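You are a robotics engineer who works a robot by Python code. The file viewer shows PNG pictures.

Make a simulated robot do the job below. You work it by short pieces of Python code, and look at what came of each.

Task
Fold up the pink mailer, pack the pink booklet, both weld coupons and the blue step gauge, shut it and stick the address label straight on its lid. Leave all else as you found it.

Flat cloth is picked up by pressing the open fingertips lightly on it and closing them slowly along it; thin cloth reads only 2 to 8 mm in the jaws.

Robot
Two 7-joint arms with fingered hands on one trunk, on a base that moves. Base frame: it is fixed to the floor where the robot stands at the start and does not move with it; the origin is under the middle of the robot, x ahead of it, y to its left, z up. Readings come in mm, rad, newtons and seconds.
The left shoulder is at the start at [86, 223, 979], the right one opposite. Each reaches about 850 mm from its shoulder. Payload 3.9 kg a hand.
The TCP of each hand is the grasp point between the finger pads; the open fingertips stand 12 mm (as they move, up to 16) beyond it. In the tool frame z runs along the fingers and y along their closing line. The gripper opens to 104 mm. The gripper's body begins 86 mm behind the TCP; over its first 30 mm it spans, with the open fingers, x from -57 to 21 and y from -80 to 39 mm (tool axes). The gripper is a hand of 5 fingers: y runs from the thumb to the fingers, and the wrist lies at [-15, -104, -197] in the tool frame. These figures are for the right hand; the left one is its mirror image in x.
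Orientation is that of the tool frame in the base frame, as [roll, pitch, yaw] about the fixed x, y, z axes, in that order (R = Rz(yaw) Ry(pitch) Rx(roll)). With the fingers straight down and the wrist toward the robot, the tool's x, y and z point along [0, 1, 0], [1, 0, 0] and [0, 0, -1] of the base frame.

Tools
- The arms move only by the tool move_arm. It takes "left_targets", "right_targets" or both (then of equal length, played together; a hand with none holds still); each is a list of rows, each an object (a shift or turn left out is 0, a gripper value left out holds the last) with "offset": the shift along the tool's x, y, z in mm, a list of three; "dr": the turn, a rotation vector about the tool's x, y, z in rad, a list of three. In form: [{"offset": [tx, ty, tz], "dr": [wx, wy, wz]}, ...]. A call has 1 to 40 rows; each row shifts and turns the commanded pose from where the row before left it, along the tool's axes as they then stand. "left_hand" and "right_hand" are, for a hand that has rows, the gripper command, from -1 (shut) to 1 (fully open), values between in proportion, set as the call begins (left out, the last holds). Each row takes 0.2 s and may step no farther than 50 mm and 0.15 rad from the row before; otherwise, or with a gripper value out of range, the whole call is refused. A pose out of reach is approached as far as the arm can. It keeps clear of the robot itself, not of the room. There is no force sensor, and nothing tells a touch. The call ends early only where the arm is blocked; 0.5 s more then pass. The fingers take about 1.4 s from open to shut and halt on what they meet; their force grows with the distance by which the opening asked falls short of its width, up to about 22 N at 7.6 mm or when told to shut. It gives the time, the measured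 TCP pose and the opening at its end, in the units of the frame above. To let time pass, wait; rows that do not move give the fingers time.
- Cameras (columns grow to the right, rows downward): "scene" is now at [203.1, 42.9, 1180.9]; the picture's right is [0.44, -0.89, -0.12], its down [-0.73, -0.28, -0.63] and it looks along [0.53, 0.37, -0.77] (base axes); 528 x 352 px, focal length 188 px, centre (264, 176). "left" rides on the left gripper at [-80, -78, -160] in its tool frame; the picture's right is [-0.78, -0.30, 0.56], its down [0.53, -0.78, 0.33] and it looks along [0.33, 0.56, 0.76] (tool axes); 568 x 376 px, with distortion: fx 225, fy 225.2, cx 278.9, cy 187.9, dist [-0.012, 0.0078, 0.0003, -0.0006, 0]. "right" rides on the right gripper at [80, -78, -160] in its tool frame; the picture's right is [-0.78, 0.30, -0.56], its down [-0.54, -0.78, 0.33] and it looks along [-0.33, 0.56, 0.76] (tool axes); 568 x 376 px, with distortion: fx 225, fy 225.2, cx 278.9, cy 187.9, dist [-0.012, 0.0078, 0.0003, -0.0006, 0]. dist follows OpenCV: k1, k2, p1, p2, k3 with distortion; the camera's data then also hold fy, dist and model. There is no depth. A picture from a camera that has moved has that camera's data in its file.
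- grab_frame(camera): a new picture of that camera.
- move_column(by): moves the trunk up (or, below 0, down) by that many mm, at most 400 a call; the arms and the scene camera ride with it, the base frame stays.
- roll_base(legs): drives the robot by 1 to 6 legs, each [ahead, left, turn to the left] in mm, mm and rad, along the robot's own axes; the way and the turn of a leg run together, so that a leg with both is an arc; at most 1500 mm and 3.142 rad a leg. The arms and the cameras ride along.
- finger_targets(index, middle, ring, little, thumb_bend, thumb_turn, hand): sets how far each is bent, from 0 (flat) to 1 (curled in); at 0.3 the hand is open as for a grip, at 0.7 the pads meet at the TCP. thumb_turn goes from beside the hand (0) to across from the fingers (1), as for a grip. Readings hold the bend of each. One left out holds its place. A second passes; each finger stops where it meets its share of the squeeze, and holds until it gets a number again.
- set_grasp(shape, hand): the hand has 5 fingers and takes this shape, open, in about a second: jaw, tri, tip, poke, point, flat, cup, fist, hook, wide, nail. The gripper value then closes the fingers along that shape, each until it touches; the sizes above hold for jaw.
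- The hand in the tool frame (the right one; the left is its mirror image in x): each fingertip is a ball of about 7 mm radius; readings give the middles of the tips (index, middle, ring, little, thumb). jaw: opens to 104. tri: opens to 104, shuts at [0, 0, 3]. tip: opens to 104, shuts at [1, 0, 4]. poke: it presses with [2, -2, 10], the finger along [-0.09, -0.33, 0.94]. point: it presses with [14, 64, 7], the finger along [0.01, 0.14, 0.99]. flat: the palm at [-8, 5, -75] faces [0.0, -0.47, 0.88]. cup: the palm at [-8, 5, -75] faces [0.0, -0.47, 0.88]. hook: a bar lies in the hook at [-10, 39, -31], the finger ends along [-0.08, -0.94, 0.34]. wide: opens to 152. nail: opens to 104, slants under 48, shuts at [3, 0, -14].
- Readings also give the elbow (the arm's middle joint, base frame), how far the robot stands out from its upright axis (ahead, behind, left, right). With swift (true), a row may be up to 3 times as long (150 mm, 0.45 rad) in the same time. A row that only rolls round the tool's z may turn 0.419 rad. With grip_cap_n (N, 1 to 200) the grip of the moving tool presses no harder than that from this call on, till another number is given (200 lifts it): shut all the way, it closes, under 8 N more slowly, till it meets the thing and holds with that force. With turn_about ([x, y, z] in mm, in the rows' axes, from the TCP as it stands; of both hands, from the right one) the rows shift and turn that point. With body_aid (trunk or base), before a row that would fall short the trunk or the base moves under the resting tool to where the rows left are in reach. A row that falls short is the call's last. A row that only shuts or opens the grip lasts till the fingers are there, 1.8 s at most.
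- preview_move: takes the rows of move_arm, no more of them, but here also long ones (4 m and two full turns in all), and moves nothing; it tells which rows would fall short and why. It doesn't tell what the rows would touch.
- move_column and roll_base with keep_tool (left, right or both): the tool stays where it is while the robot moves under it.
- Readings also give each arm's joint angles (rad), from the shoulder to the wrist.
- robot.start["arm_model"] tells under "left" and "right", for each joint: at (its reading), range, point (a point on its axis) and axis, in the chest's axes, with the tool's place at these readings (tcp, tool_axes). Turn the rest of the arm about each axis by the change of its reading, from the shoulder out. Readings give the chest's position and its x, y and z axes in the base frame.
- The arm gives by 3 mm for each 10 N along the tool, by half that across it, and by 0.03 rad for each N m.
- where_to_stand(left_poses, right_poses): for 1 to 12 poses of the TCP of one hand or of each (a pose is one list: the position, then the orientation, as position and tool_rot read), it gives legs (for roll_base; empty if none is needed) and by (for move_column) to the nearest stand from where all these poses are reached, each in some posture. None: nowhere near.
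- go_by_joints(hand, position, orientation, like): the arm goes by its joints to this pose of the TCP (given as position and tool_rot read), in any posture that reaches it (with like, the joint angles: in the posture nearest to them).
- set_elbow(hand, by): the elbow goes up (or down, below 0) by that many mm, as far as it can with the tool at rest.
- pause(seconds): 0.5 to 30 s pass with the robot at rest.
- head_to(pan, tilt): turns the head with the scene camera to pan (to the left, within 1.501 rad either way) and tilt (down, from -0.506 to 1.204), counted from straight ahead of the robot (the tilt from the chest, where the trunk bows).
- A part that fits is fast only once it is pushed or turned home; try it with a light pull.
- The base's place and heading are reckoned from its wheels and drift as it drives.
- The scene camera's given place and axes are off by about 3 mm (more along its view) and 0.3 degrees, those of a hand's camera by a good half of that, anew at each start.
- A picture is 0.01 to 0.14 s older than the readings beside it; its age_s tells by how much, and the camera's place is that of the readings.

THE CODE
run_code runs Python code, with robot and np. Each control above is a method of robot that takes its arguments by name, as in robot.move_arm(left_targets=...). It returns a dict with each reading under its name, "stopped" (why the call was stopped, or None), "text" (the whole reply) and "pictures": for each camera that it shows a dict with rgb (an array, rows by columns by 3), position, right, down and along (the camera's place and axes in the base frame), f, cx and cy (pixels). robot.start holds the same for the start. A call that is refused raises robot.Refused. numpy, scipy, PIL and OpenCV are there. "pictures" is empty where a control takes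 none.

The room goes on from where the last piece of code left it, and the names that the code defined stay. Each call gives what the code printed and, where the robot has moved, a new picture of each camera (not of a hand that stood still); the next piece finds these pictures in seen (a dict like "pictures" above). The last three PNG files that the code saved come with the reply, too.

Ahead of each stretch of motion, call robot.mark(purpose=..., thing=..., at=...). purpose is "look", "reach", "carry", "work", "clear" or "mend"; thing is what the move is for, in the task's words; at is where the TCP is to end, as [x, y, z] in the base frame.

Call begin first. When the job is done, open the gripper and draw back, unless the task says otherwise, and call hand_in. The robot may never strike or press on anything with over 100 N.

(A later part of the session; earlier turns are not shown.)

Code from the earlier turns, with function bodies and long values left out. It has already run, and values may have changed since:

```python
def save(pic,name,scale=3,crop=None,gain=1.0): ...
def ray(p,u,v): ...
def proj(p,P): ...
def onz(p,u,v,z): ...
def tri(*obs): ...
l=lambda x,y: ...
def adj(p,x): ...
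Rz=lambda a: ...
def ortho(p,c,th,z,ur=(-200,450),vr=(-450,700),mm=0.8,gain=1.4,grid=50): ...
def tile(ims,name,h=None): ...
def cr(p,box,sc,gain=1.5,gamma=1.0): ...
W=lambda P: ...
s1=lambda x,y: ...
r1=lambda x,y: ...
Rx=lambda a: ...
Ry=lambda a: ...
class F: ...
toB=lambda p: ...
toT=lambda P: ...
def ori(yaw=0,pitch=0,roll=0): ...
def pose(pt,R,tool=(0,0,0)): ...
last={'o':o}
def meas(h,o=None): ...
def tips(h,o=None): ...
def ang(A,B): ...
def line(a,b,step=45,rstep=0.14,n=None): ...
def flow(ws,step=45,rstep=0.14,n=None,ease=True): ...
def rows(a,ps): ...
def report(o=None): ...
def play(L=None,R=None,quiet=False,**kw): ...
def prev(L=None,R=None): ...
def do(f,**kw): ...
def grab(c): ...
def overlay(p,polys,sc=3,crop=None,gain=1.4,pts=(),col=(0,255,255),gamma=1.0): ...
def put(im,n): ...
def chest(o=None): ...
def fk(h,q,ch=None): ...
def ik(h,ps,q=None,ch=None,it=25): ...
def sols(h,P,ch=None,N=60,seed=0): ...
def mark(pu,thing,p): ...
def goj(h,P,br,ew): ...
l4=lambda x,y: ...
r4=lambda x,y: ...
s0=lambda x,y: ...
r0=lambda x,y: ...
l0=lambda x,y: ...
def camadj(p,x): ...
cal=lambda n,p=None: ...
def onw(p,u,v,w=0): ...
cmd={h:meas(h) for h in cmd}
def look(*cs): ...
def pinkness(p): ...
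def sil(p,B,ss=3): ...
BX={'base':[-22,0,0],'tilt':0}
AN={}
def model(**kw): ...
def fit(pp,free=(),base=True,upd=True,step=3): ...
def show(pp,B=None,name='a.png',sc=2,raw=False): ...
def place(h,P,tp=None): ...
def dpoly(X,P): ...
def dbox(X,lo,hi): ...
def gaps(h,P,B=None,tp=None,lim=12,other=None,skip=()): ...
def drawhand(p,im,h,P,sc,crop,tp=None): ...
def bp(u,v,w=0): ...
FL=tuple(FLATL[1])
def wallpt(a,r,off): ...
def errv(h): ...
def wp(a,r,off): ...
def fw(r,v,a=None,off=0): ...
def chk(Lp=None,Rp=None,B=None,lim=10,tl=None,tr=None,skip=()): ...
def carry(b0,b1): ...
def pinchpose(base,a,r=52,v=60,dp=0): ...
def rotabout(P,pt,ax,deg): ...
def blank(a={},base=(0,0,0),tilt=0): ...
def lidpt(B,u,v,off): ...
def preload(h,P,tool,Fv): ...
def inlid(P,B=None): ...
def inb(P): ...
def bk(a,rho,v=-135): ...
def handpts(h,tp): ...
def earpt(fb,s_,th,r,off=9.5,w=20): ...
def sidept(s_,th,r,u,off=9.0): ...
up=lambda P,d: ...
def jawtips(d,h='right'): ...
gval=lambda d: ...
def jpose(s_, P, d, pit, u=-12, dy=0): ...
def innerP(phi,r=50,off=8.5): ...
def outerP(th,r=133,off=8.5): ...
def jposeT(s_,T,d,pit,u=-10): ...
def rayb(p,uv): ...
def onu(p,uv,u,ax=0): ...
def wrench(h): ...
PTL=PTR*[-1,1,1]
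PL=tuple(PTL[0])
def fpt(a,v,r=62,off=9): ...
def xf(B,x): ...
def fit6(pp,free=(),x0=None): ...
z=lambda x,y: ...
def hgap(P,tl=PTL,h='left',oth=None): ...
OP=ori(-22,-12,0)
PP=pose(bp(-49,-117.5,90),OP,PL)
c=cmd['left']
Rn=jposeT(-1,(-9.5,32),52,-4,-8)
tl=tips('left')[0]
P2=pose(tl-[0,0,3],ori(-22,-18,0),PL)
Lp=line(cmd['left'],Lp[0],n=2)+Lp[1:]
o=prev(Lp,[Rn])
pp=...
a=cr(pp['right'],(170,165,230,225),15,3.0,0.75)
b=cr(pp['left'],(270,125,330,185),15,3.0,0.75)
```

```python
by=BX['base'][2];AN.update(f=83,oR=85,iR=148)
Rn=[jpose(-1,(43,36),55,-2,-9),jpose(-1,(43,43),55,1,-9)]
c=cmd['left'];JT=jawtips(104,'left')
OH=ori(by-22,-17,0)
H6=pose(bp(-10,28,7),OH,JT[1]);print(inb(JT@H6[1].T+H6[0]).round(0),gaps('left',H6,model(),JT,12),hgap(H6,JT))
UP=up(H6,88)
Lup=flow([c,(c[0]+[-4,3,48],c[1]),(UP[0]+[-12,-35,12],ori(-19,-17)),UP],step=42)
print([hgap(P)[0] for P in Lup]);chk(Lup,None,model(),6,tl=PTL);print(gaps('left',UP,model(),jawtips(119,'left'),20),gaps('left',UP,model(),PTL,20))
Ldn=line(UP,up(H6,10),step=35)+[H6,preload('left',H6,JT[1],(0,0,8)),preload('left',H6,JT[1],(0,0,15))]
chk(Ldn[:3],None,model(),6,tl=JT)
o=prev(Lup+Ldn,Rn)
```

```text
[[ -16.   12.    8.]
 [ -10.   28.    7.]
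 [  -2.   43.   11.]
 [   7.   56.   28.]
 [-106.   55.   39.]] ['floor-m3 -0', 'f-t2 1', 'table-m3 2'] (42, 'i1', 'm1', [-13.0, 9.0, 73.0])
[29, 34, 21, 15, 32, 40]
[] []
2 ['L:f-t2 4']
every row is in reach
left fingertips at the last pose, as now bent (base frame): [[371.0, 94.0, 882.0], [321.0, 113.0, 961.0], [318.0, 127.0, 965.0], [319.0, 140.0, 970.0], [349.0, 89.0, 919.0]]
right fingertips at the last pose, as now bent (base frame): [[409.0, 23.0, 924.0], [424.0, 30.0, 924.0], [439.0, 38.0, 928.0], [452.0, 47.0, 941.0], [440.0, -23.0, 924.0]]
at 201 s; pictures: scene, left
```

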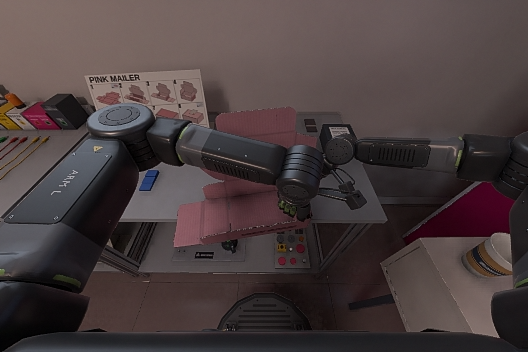

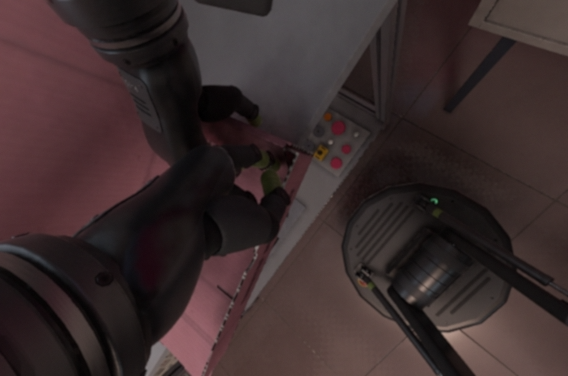

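```python
BX['base'][2]+=2;pp=look();fit(pp);by=BX['base'][2];print(inb(tips('right')).round(0),inb(tips('left')).round(0)[0])
c=cmd['right'];Rn=[(c[0]+[0,-1,8],c[1]),(c[0]+[0,-1,15],c[1])]
c=cmd['left'];JT=jawtips(112,'left')
OH=ori(by-22,-17,0);H6=pose(bp(-9,28,7),OH,JT[1]);UP=up(H6,88)
Lup=[c]+flow([c,(c[0]+[-4,3,48],c[1]),(UP[0]+[-12,-35,12],ori(-19,-17)),UP],step=42)
print([hgap(P)[0] for P in Lup])
o=prev(Lup,Rn)
if 'short' not in o['text'] and min(hgap(P)[0] for P in Lup)>5:
    mark('mend','pink mailer: front wall',H6)
    play(Lup,Rn,quiet=True);do('set_grasp',shape='jaw',hand='left');print(last['o']['left_bend'])
    pp=look();fit(pp);show(pp);print(inb(tips('right')).round(0),inb(tips('left')).round(0))
```

```text
base [-126.1    2.1    9.5] tilt 0.1 {'f': 83.0, 'fl': 0.0, 'b': 86.3, 'lid': -0.6, 'ebR': 90.0, 'efR': 90.0, 'oR': 85.0, 'iR': 148.0}
[[  -9.  -77.   27.]
 [   7.  -79.   27.]
 [  23.  -80.   31.]
 [  40.  -79.   42.]
 [  -9. -133.   32.]] [-66. -97.  62.]
[18, 29, 34, 25, 23, 40, 47]
every row is in reach
left fingertips at the last pose, as now bent (base frame): [[371.0, 94.0, 979.0], [317.0, 111.0, 1056.0], [313.0, 124.0, 1060.0], [313.0, 137.0, 1065.0], [348.0, 88.0, 1015.0]]
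right fingertips at the last pose, as now bent (base frame): [[414.0, 28.0, 925.0], [429.0, 35.0, 925.0], [444.0, 43.0, 929.0], [457.0, 52.0, 941.0], [442.0, -18.0, 929.0]]
[0.3, 0.33, 0.37, 0.41, 0.33, 0.99]
base [-124.     2.5    8.9] tilt 0.1 {'f': 83.0, 'fl': 0.0, 'b': 86.3, 'lid': -0.6, 'ebR': 90.0, 'efR': 90.0, 'oR': 85.0, 'iR': 148.0}
[[  -9.  -78.   42.]
 [   7.  -80.   42.]
 [  23.  -81.   46.]
 [  40.  -79.   57.]
 [  -8. -134.   47.]] [[ -19.    8.   93.]
 [ -16.   25.   94.]
 [ -14.   41.   97.]
 [  -5.   54.  114.]
 [-118.   52.  126.]]
at 205 s; pictures: scene, right, left, a.png
```

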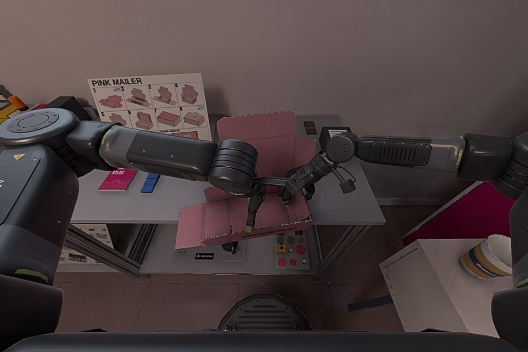

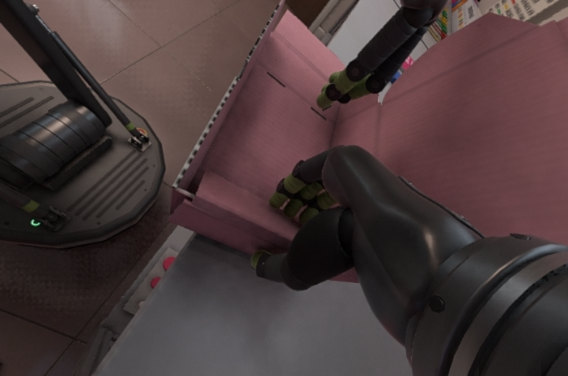

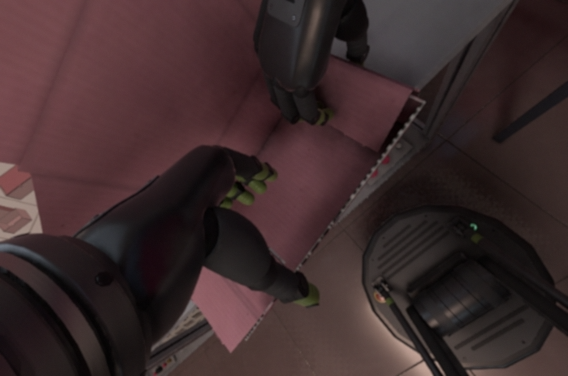

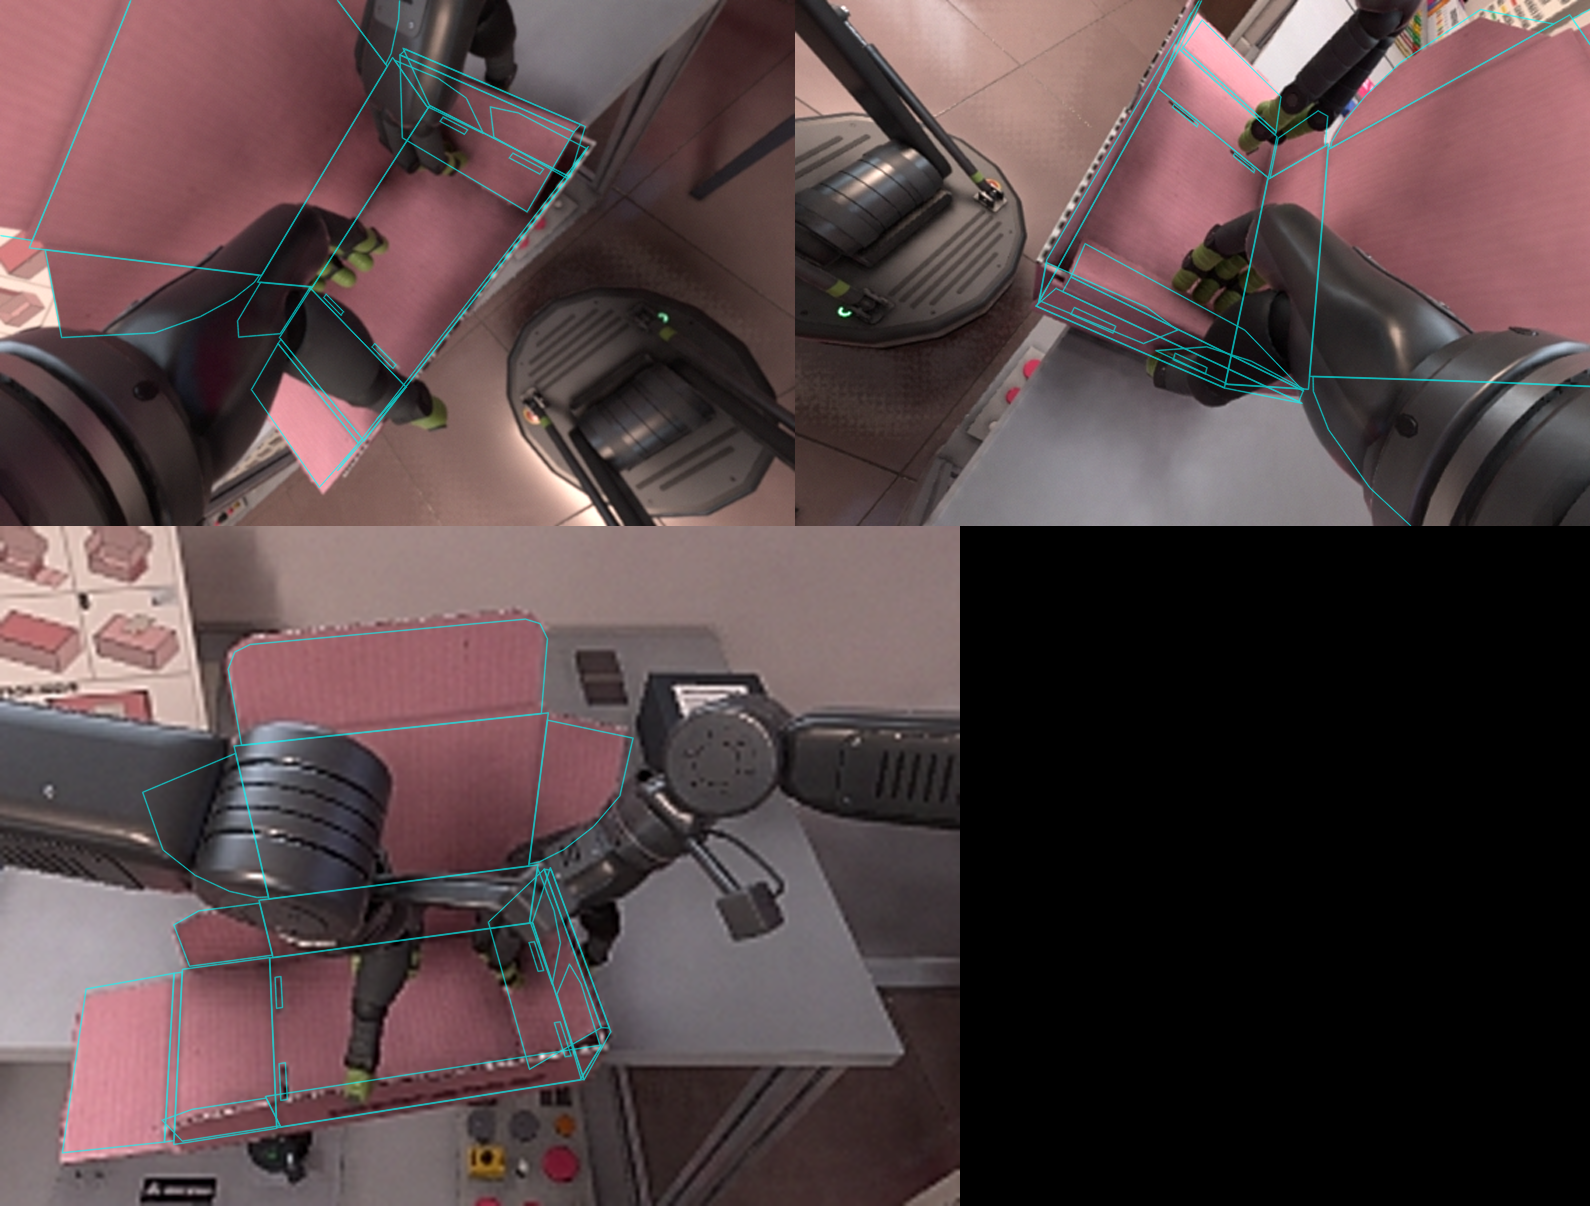

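```python
by=BX['base'][2];AN.update(f=80)
OH=ori(by-22,-17,0);H6=pose(bp(-9,28,7),OH,JT[1])
Ldn=line(cmd['left'],up(H6,10),step=32)+[H6,preload('left',H6,JT[1],(0,0,10)),preload('left',H6,JT[1],(0,0,20))]
chk(Ldn[:4],None,model(),6,tl=JT)
o=prev(Ldn,None)
if 'short' not in o['text']:
    play(Ldn,None,left_hand=gval(112),grip_cap_n=8);print(last['o']['left_bend'],inb(tips('left')).round(0).tolist(),wrench('left'))
    do('finger_targets',thumb_bend=0.47,hand='left');print(last['o']['left_bend'],inb(tips('left')).round(0).tolist())
    AN.update(f=88);pp=look();fit(pp,free=['b']);show(pp);print(inb(tips('right')).round(0),inb(tips('left')).round(0))
    put(np.hstack([cr(pp['right'],(150,120,300,270),6,2.4,0.8),cr(pp['left'],(320,40,470,190),6,2.2,0.8)]),'b.png')
```

```text
2 ['L:f-t2 6']
3 ['L:floor-m3 -0', 'L:f-t2 3', 'L:table-m3 2']
every row is in reach
left fingertips at the last pose, as now bent (base frame): [[353.0, 102.0, 880.0], [347.0, 118.0, 880.0], [341.0, 133.0, 884.0], [344.0, 149.0, 901.0], [244.0, 92.0, 920.0]]
left tcp [-196.4   28.7   28.4] err [ 5.9 -4.5  8.4] rot err 0.049 w 93.9 elbow [-200.2  355.1  301. ] q [1.447, 0.45, -1.782, 2.157, 0.97, -1.407, 1.564]
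right tcp [-113.4 -103.4   47.7] err [-1.2 -1.2 -1.4] rot err 0.004 w 38.3 elbow [-256.1 -432.6  340.4] q [1.6, 0.757, -1.887, 1.799, 1.946, -0.827, -0.829]
t 206.2 stopped None ["left joints allow a turn about the tool's z of: [3.142, -1.745]"]
[0.32, 0.3, 0.33, 0.33, 0.35, 0.97] [[-21.0, 12.0, 7.0], [-10.0, 26.0, 9.0], [-8.0, 42.0, 12.0], [2.0, 55.0, 29.0], [-117.0, 57.0, 44.0]] ('wrist shift', array([-4.7, -1.4,  6.7]), 'moment Nm', array([-0.6, -1.5, -0.2]), 'wrist', array([-99.,  65., 248.]), 'tcp shift', array([ 5.1, -5.4,  8.4]))
[0.32, 0.29, 0.33, 0.33, 0.5, 0.97] [[-22.0, 14.0, 6.0], [-11.0, 26.0, 8.0], [-9.0, 44.0, 10.0], [1.0, 57.0, 28.0], [-105.0, 52.0, 36.0]]
base [-123.2    0.7    8.2] tilt 0.1 {'f': 88.0, 'fl': 0.0, 'b': 82.6, 'lid': -0.6, 'ebR': 90.0, 'efR': 90.0, 'oR': 85.0, 'iR': 148.0}
[[  -9.  -76.   42.]
 [   7.  -78.   42.]
 [  23.  -79.   46.]
 [  40.  -77.   58.]
 [  -7. -133.   47.]] [[ -23.   16.    6.]
 [ -12.   28.    8.]
 [ -10.   46.   10.]
 [  -0.   59.   28.]
 [-106.   52.   36.]]
at 208 s; pictures: scene, left, a.png, b.png
```

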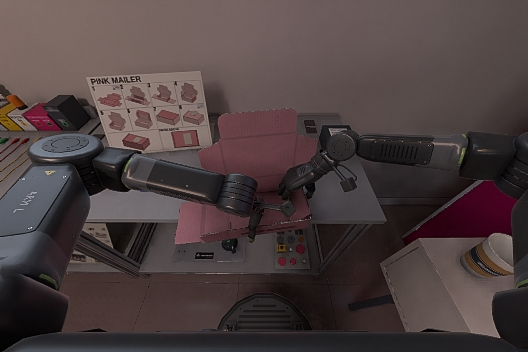

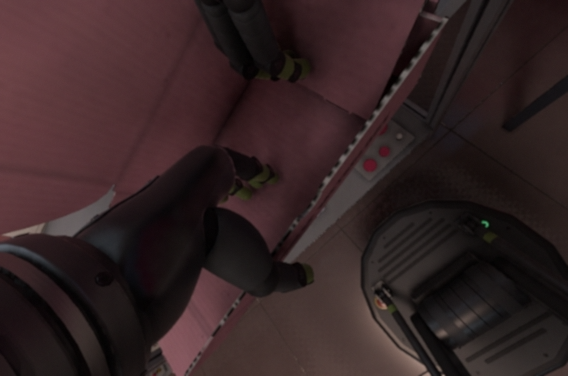

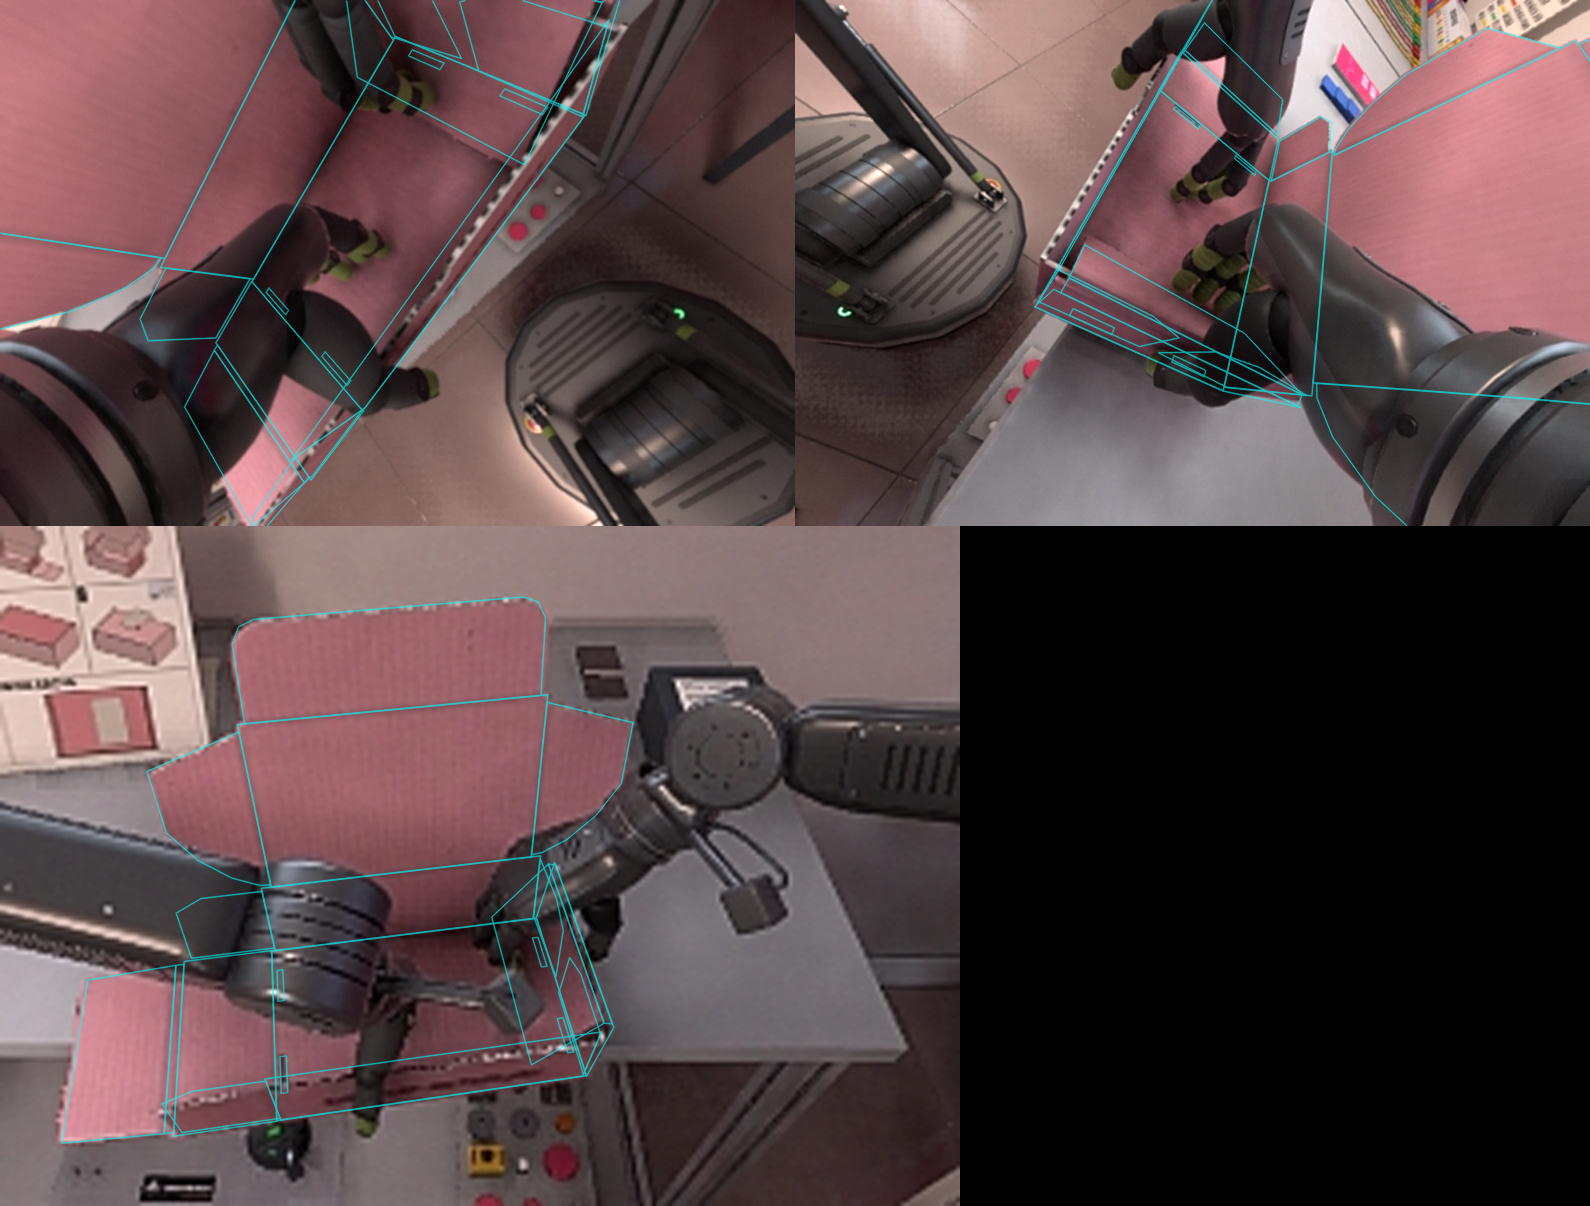

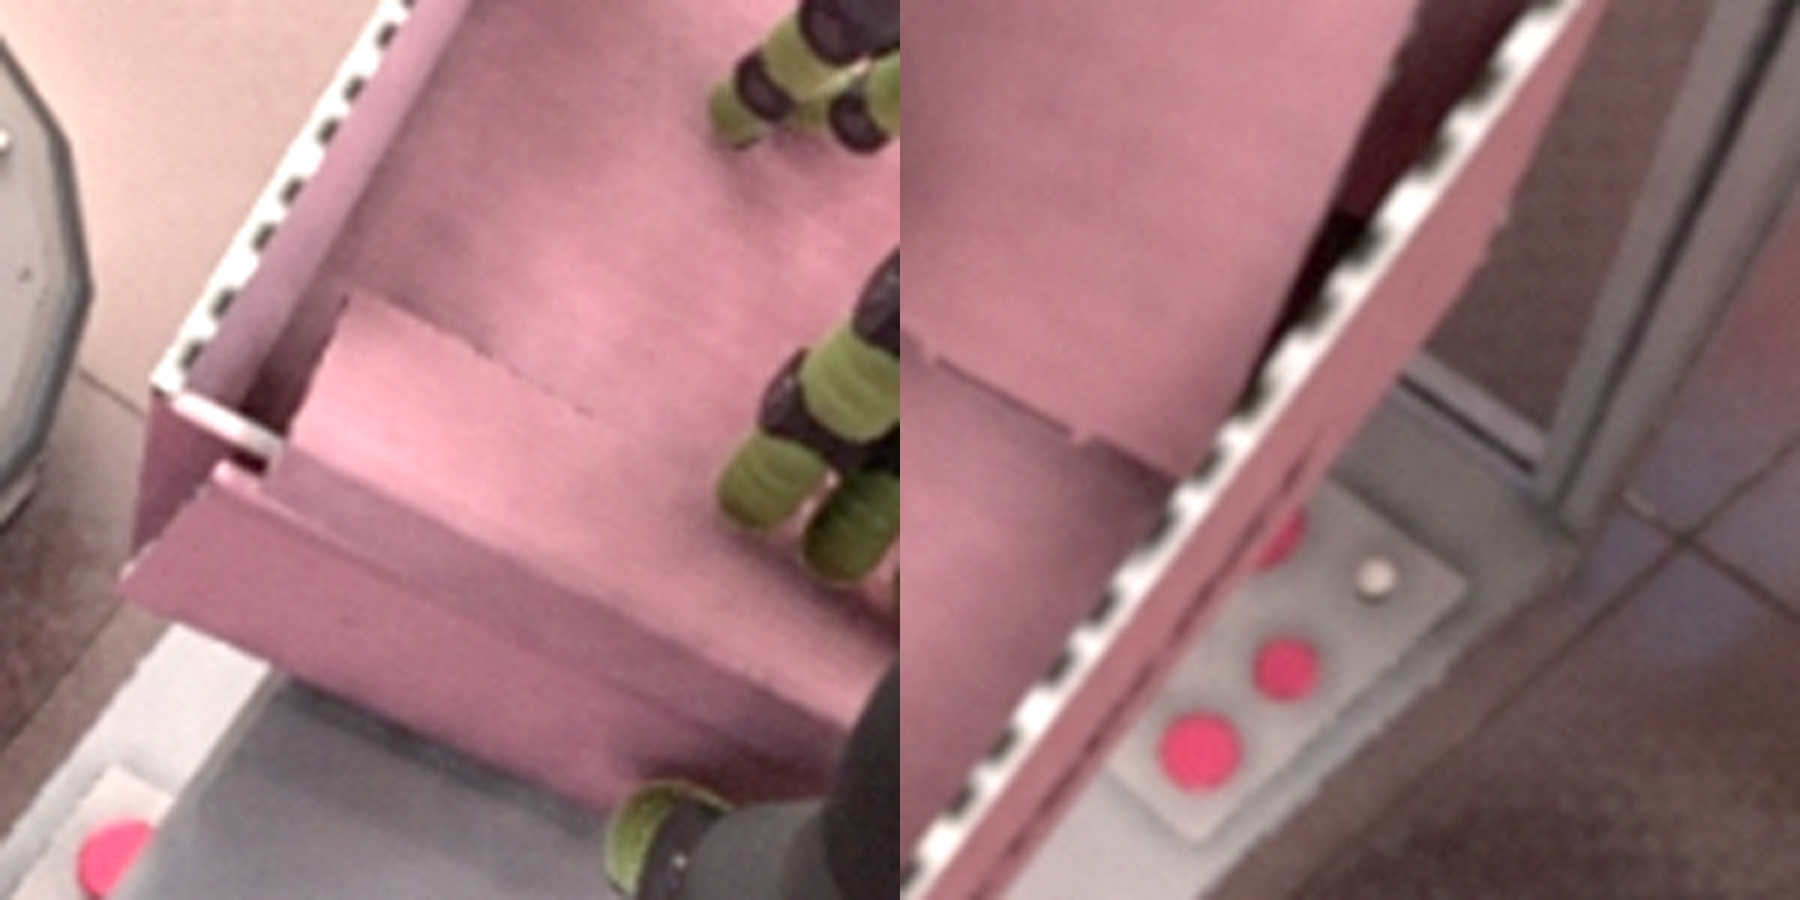

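```python
by=BX['base'][2];AN.update(f=82)
OS=ori(by,-10,0)
SP0=(bp(-28,150,112),OS)
c=cmd['left'];U1=up(H6,14)
Lp=line(c,U1,n=2)+flow([U1,(H6[0]+[-4,5,75],H6[1]),(bp(-42,95,118),ori(by-10,-13)),SP0],step=45)
JO=jawtips(119,'left');chk(Lp[1:],None,model(),6,tl=JO)
TS=JO.copy();TS[1]=FL;TS[4]=(0,-95,-25);print(gaps('left',SP0,model(),TS,15))
o=prev(Lp,None)
if 'short' not in o['text']:
    mark('mend','pink mailer: front and back walls',(bp(0,150,50)))
    play(Lp,None,left_hand=1,quiet=True)
    do('finger_targets',middle=0.0,thumb_bend=0.0,hand='left');report();print(last['o']['left_bend'],last['o']['left_fingertips'])
    pp=look();fit(pp,free=['b']);show(pp);print(inb(tips('right')).round(0),inb(tips('left')).round(0))
```

```text
['wL-m3 5']
every row is in reach
left fingertips at the last pose, as now bent (base frame): [[336.0, 236.0, 981.0], [333.0, 253.0, 983.0], [321.0, 266.0, 985.0], [315.0, 281.0, 1003.0], [252.0, 193.0, 999.0]]
left tcp [-172.4  142.9  111.8] err [-0.1 -2.2 -0.2] rot err 0.006 w 116.4 elbow [-262.3  453.7  346.3] q [1.569, 0.813, -1.677, 2.384, 1.014, -1.571, 1.738]
right tcp [-113.1 -102.5   47.9] err [-0.8 -0.3 -1.2] rot err 0.004 w 38.9 elbow [-252.5 -430.4  348. ] q [1.581, 0.752, -1.894, 1.789, 1.941, -0.815, -0.838]
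t 211.1 stopped None []
[0.31, 0.19, 0.3, 0.31, 0.17, 0.95] [[-6.6, 59.0, 2.3], [10.9, 78.5, -2.7], [27.2, 58.8, 1.1], [43.8, 56.3, -18.5], [-0.9, -72.7, -4.3]]
base [-122.8    1.8    8.1] tilt 0.1 {'f': 82.0, 'fl': 0.0, 'b': 83.5, 'lid': -0.6, 'ebR': 90.0, 'efR': 90.0, 'oR': 85.0, 'iR': 148.0}
[[  -9.  -77.   42.]
 [   7.  -79.   42.]
 [  23.  -79.   46.]
 [  40.  -77.   58.]
 [  -7. -133.   47.]] [[  29.  140.  100.]
 [  49.  158.  101.]
 [  29.  174.  101.]
 [  29.  191.  120.]
 [-100.  146.  128.]]
at 211 s; pictures: scene, left, a.png
```

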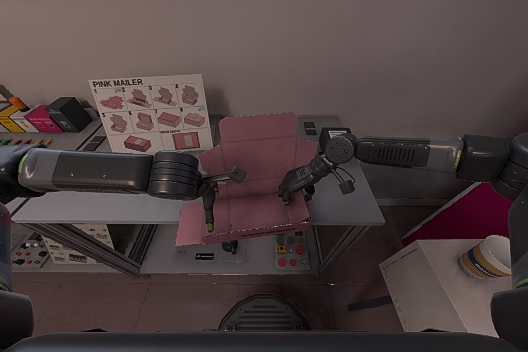

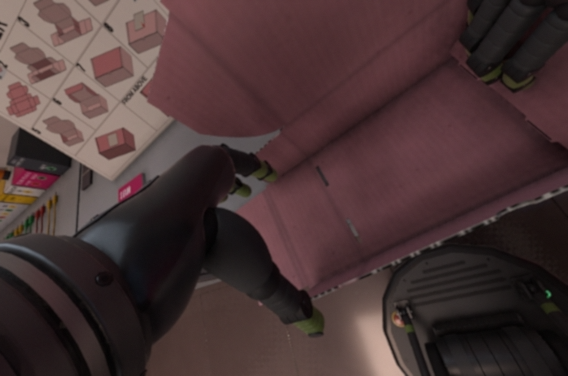

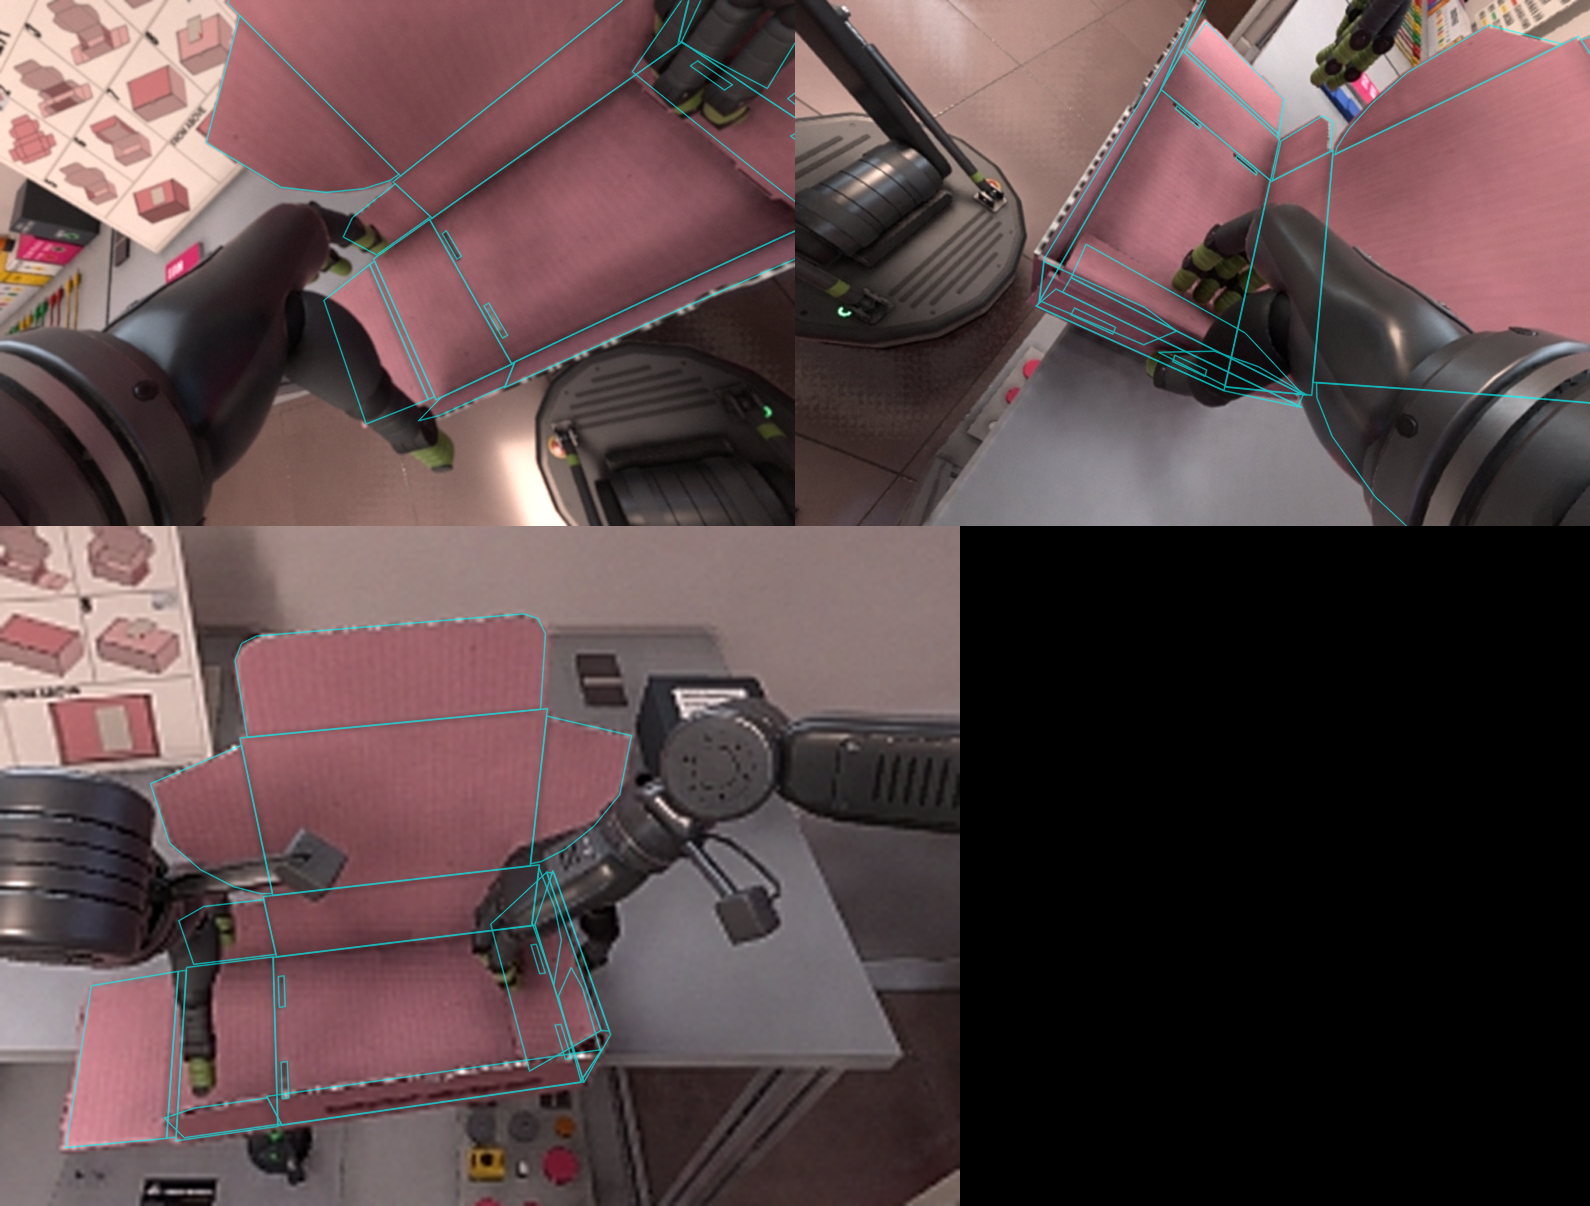

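```python
for i in range(2):
    do('pause',seconds=0.7);print(last['o']['left_bend'],last['o']['left_fingertips'])
    if last['o']['left_bend'][1]<0.02 and last['o']['left_bend'][4]<0.02: break
print(inb(tips('left')).round(0))
```

```text
[0.31, 0.12, 0.3, 0.31, 0.0, 0.95] [[-6.6, 59.0, 2.3], [10.1, 89.5, -8.2], [27.2, 58.8, 1.1], [43.8, 56.3, -18.5], [4.7, -78.3, -8.0]]
[0.31, 0.09, 0.3, 0.31, 0.0, 1.0] [[-6.6, 59.0, 2.3], [10.9, 93.0, -11.0], [27.2, 58.8, 1.1], [43.8, 56.3, -18.5], [4.2, -77.9, -7.3]]
[[  29.  140.  100.]
 [  64.  158.  107.]
 [  29.  174.  101.]
 [  29.  191.  120.]
 [-105.  151.  132.]]
at 212 s; pictures: scene, left
```

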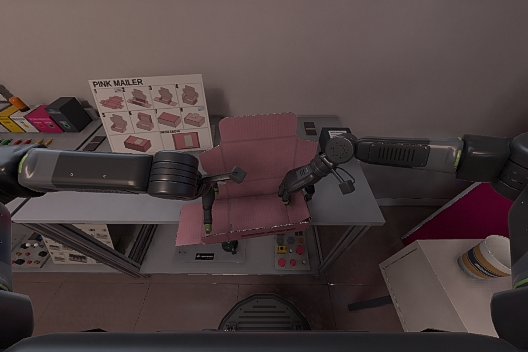

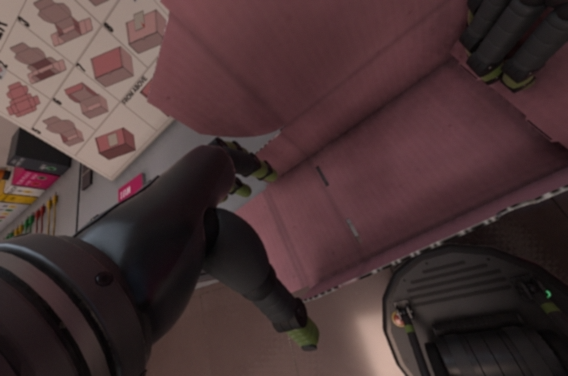

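```python
TS=np.array(last['o']['left_fingertips']);TS[1]=FL
OS=ori(by,-4,0)
def spanpose(um,wm,v=158,R_=None): return pose(bp(um,v,wm),OS if R_ is None else R_,FL)
SP=spanpose(91.5,76)
print(inb(TS@SP[1].T+SP[0]).round(0))
Lp=flow([cmd['left'],spanpose(80,96,159,ori(by,-7)),spanpose(90.5,86),SP],step=14)
chk(Lp,None,model(),5,tl=TS)
o=prev(Lp,None)
if 'short' not in o['text']:
    play(Lp[:-2],None,quiet=True)
    for i in range(4):
        print(last['o']['left_bend'],last['o']['left_fingertips'][1])
        if last['o']['left_bend'][1]<0.025: break
        do('pause',seconds=0.5)
    pp=look();fit(pp,free=['b']);show(pp);print(inb(tips('left')).round(0))
```

```text
[[ 42. 141.  58.]
 [ 92. 158.  76.]
 [ 42. 174.  59.]
 [ 41. 191.  79.]
 [-94. 151.  77.]]
0 ['L:wL-m3 4']
4 ['L:efL-t2 5', 'L:ebL-m3 4']
5 ['L:efL-t2 0', 'L:ebL-m3 0']
every row is in reach
left fingertips at the last pose, as now bent (base frame): [[352.0, 243.0, 941.0], [374.0, 275.0, 952.0], [336.0, 272.0, 942.0], [327.0, 285.0, 961.0], [228.0, 185.0, 960.0]]
[0.31, 0.09, 0.3, 0.31, 0.0, 0.99] [10.8, 94.4, -11.7]
[0.31, 0.09, 0.3, 0.31, 0.0, 0.98] [10.8, 94.4, -11.7]
[0.31, 0.09, 0.3, 0.31, 0.01, 0.97] [10.8, 94.4, -11.7]
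[0.31, 0.09, 0.3, 0.31, 0.01, 0.97] [10.8, 94.4, -11.7]
base [-122.9    1.1    7.9] tilt 0.1 {'f': 82.0, 'fl': 0.0, 'b': 83.7, 'lid': -0.6, 'ebR': 90.0, 'efR': 90.0, 'oR': 85.0, 'iR': 148.0}
[[ 38. 141.  70.]
 [ 74. 159.  81.]
 [ 37. 175.  72.]
 [ 36. 191.  91.]
 [-98. 150.  91.]]
at 216 s; pictures: scene, left, a.png
```

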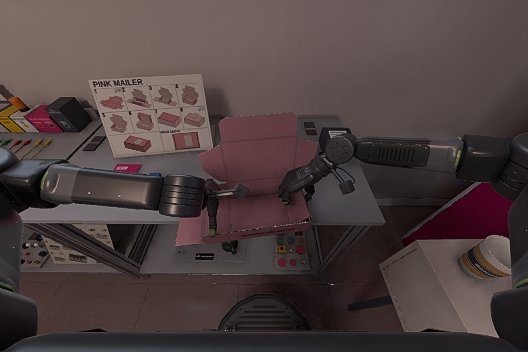

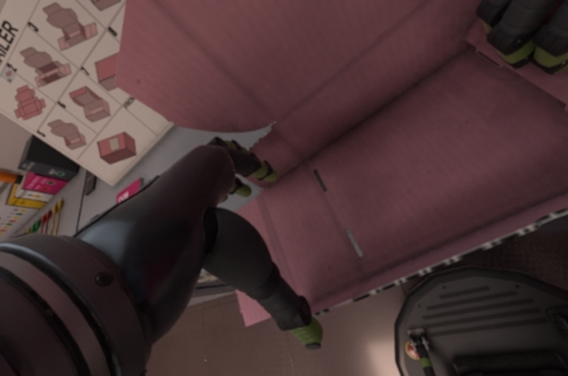

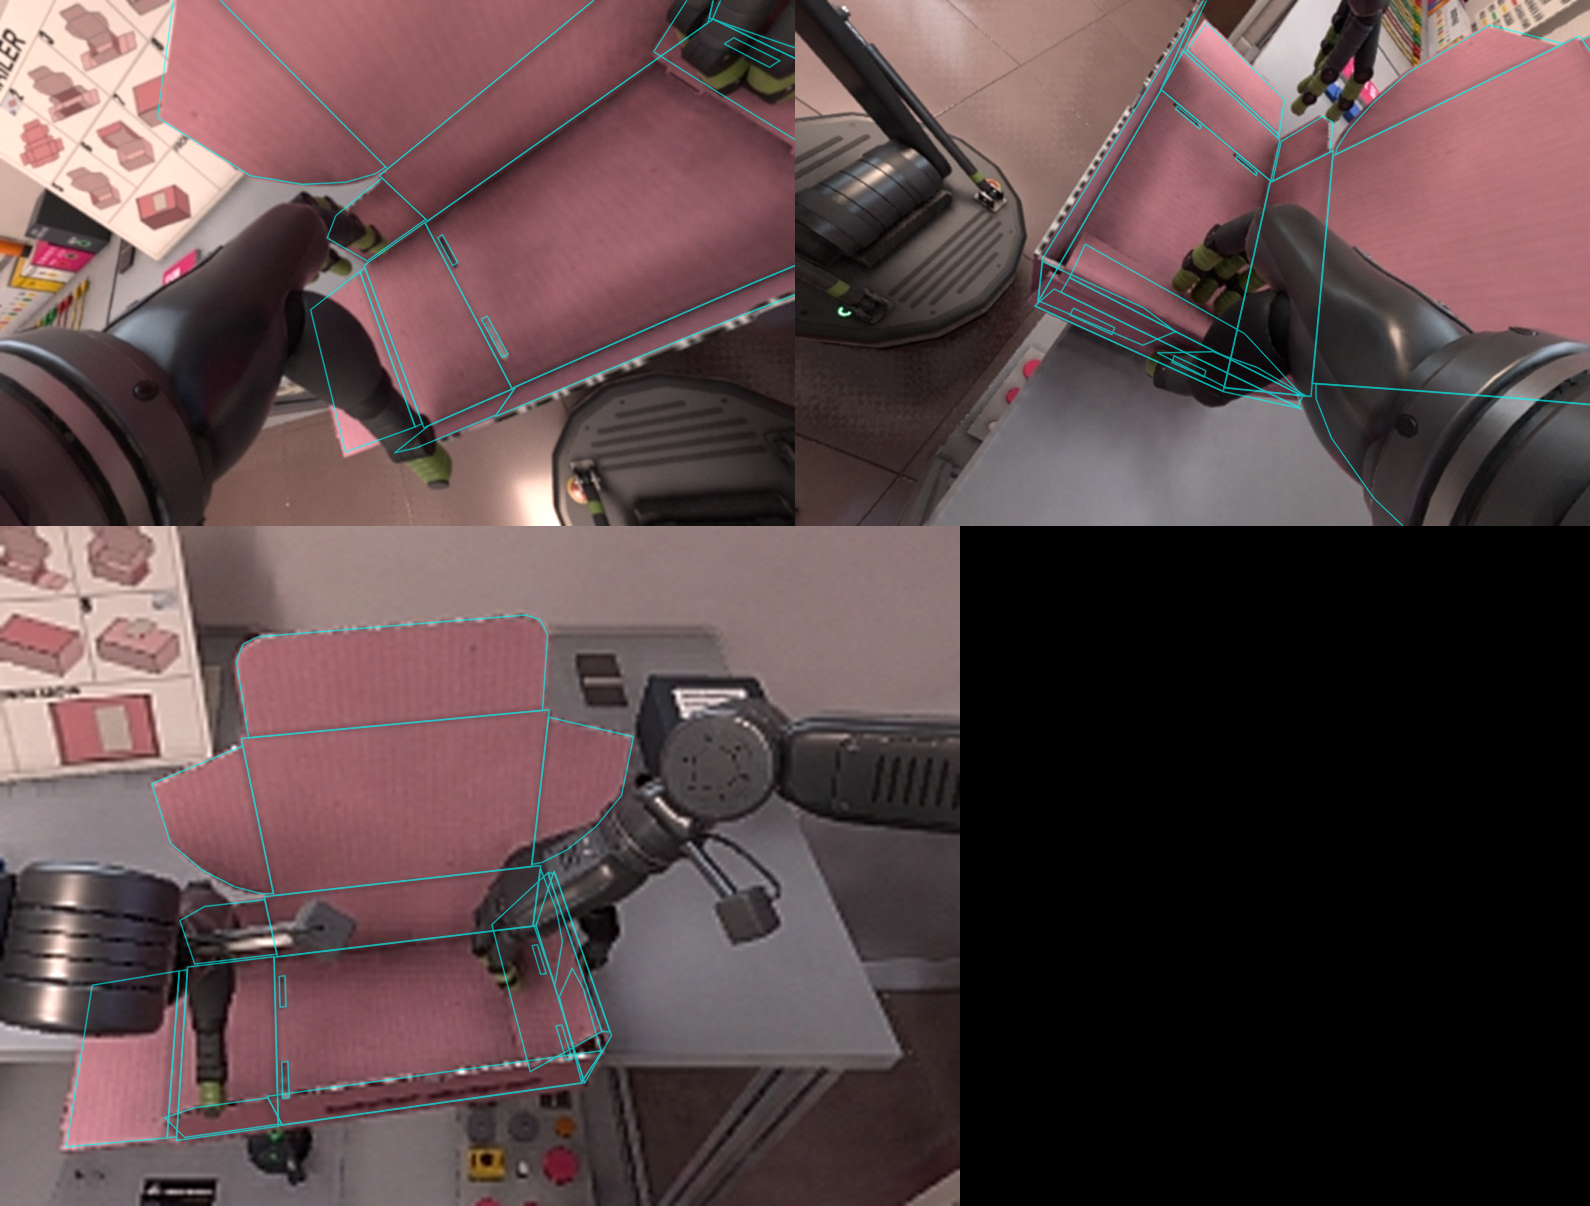

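```python
do('finger_targets',index=0.2,middle=0.0,ring=0.2,hand='left');print(last['o']['left_bend'],last['o']['left_fingertips']);print(last['o']['text'][-300:])
if last['o']['left_bend'][1]>0.02:
    do('pause',seconds=0.6);print(last['o']['left_bend'],last['o']['left_fingertips'])
print(inb(tips('left')).round(0))
```

```text
[0.2, 0.05, 0.2, 0.31, 0.01, 0.97] [[-7.5, 72.2, -3.6], [11.1, 100.2, -13.9], [28.8, 74.3, -5.2], [43.8, 56.3, -18.5], [2.5, -77.8, -6.7]]
, -348.9, 1231.2]
trunk travel left (down, up): [-350.0, 41.0]
robot x, y, heading: [17.9, -36.9, 0.363]
stands out: [483.0, 334.0, 511.0, 507.0]
chest position: [-8.3, -46.4, 1236.4]
chest axes: [[0.9347, 0.3553, -0.0085], [-0.3553, 0.9348, 0.0], [0.0079, 0.003, 1.0]]
head pan, tilt: [0.002, 0.852]
[0.19, 0.0, 0.2, 0.31, 0.0, 0.97] [[-6.6, 73.6, -4.9], [11.1, 106.0, -19.2], [28.8, 74.3, -5.2], [43.8, 56.3, -18.5], [2.5, -77.8, -6.7]]
[[ 53. 141.  76.]
 [ 86. 159.  88.]
 [ 53. 177.  76.]
 [ 36. 192.  91.]
 [-98. 150.  91.]]
at 218 s; pictures: scene, left
```

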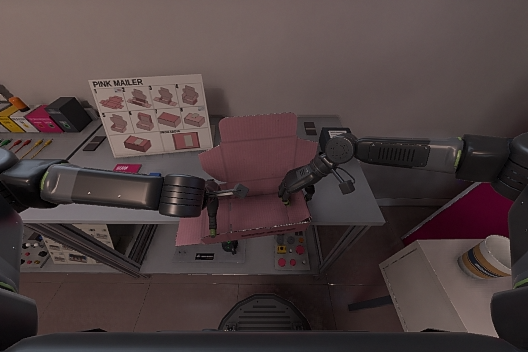

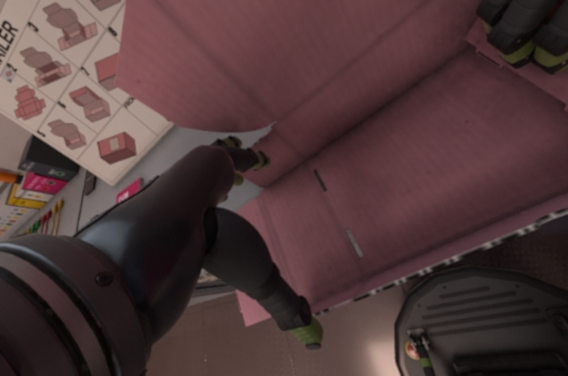

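```python
by=BX['base'][2];OS=ori(by,-4,0);SP=spanpose(92,76)
play(line(cmd['left'],spanpose(92,84),n=1)+[SP],None);print(inb(tips('left')).round(0).tolist())
do('finger_targets',index=0.36,middle=0.12,ring=0.36,thumb_bend=0.29,hand='left');print(last['o']['left_bend'],inb(tips('left')).round(0).tolist())
do('pause',seconds=0.6);print(last['o']['left_bend'],inb(tips('left')).round(0).tolist());print(wrench('left'))
AN.update(f=88,b=89);pp=look();fit(pp,free=['b']);show(pp)
put(np.hstack([cr(pp['right'],(150,120,300,270),6,2.4,0.8),cr(pp['left'],(170,100,420,350),3.6,2.2,0.8)]),'b.png')
```

```text
left tcp [-159.3  144.4   63.4] err [-0.4 -0.5 -0.7] rot err 0.004 w 136.4 elbow [-263.6  447.8  315.5] q [1.447, 0.791, -1.78, 2.367, 0.719, -1.546, 1.799]
right tcp [-112.3 -102.    48.7] err [-0.1  0.2 -0.4] rot err 0.004 w 38.9 elbow [-252.5 -430.4  348. ] q [1.581, 0.752, -1.894, 1.789, 1.941, -0.815, -0.838]
t 218.5 stopped None ["left joints allow a turn about the tool's z of: [4.538, -1.222]"]
[[57.0, 140.0, 63.0], [92.0, 158.0, 78.0], [58.0, 176.0, 64.0], [41.0, 191.0, 78.0], [-94.0, 149.0, 75.0]]
[0.3, 0.03, 0.32, 0.31, 0.18, 0.97] [[40.0, 140.0, 59.0], [83.0, 157.0, 71.0], [39.0, 174.0, 62.0], [40.0, 190.0, 81.0], [-90.0, 147.0, 74.0]]
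[0.3, 0.03, 0.32, 0.31, 0.15, 0.97] [[41.0, 142.0, 59.0], [85.0, 159.0, 71.0], [40.0, 176.0, 62.0], [41.0, 192.0, 80.0], [-89.0, 149.0, 74.0]]
('wrist shift', array([-1.3,  0.7,  0.9]), 'moment Nm', array([-0.1, -0.1,  0.1]), 'wrist', array([-107.,  163.,  269.]), 'tcp shift', array([-0.8,  0.5,  1.1]))
base [-130.4    1.9    7.5] tilt 0.1 {'f': 88.0, 'fl': 0.0, 'b': 86.8, 'lid': -0.6, 'ebR': 90.0, 'efR': 90.0, 'oR': 85.0, 'iR': 148.0}
at 220 s; pictures: scene, left, a.png, b.png
```

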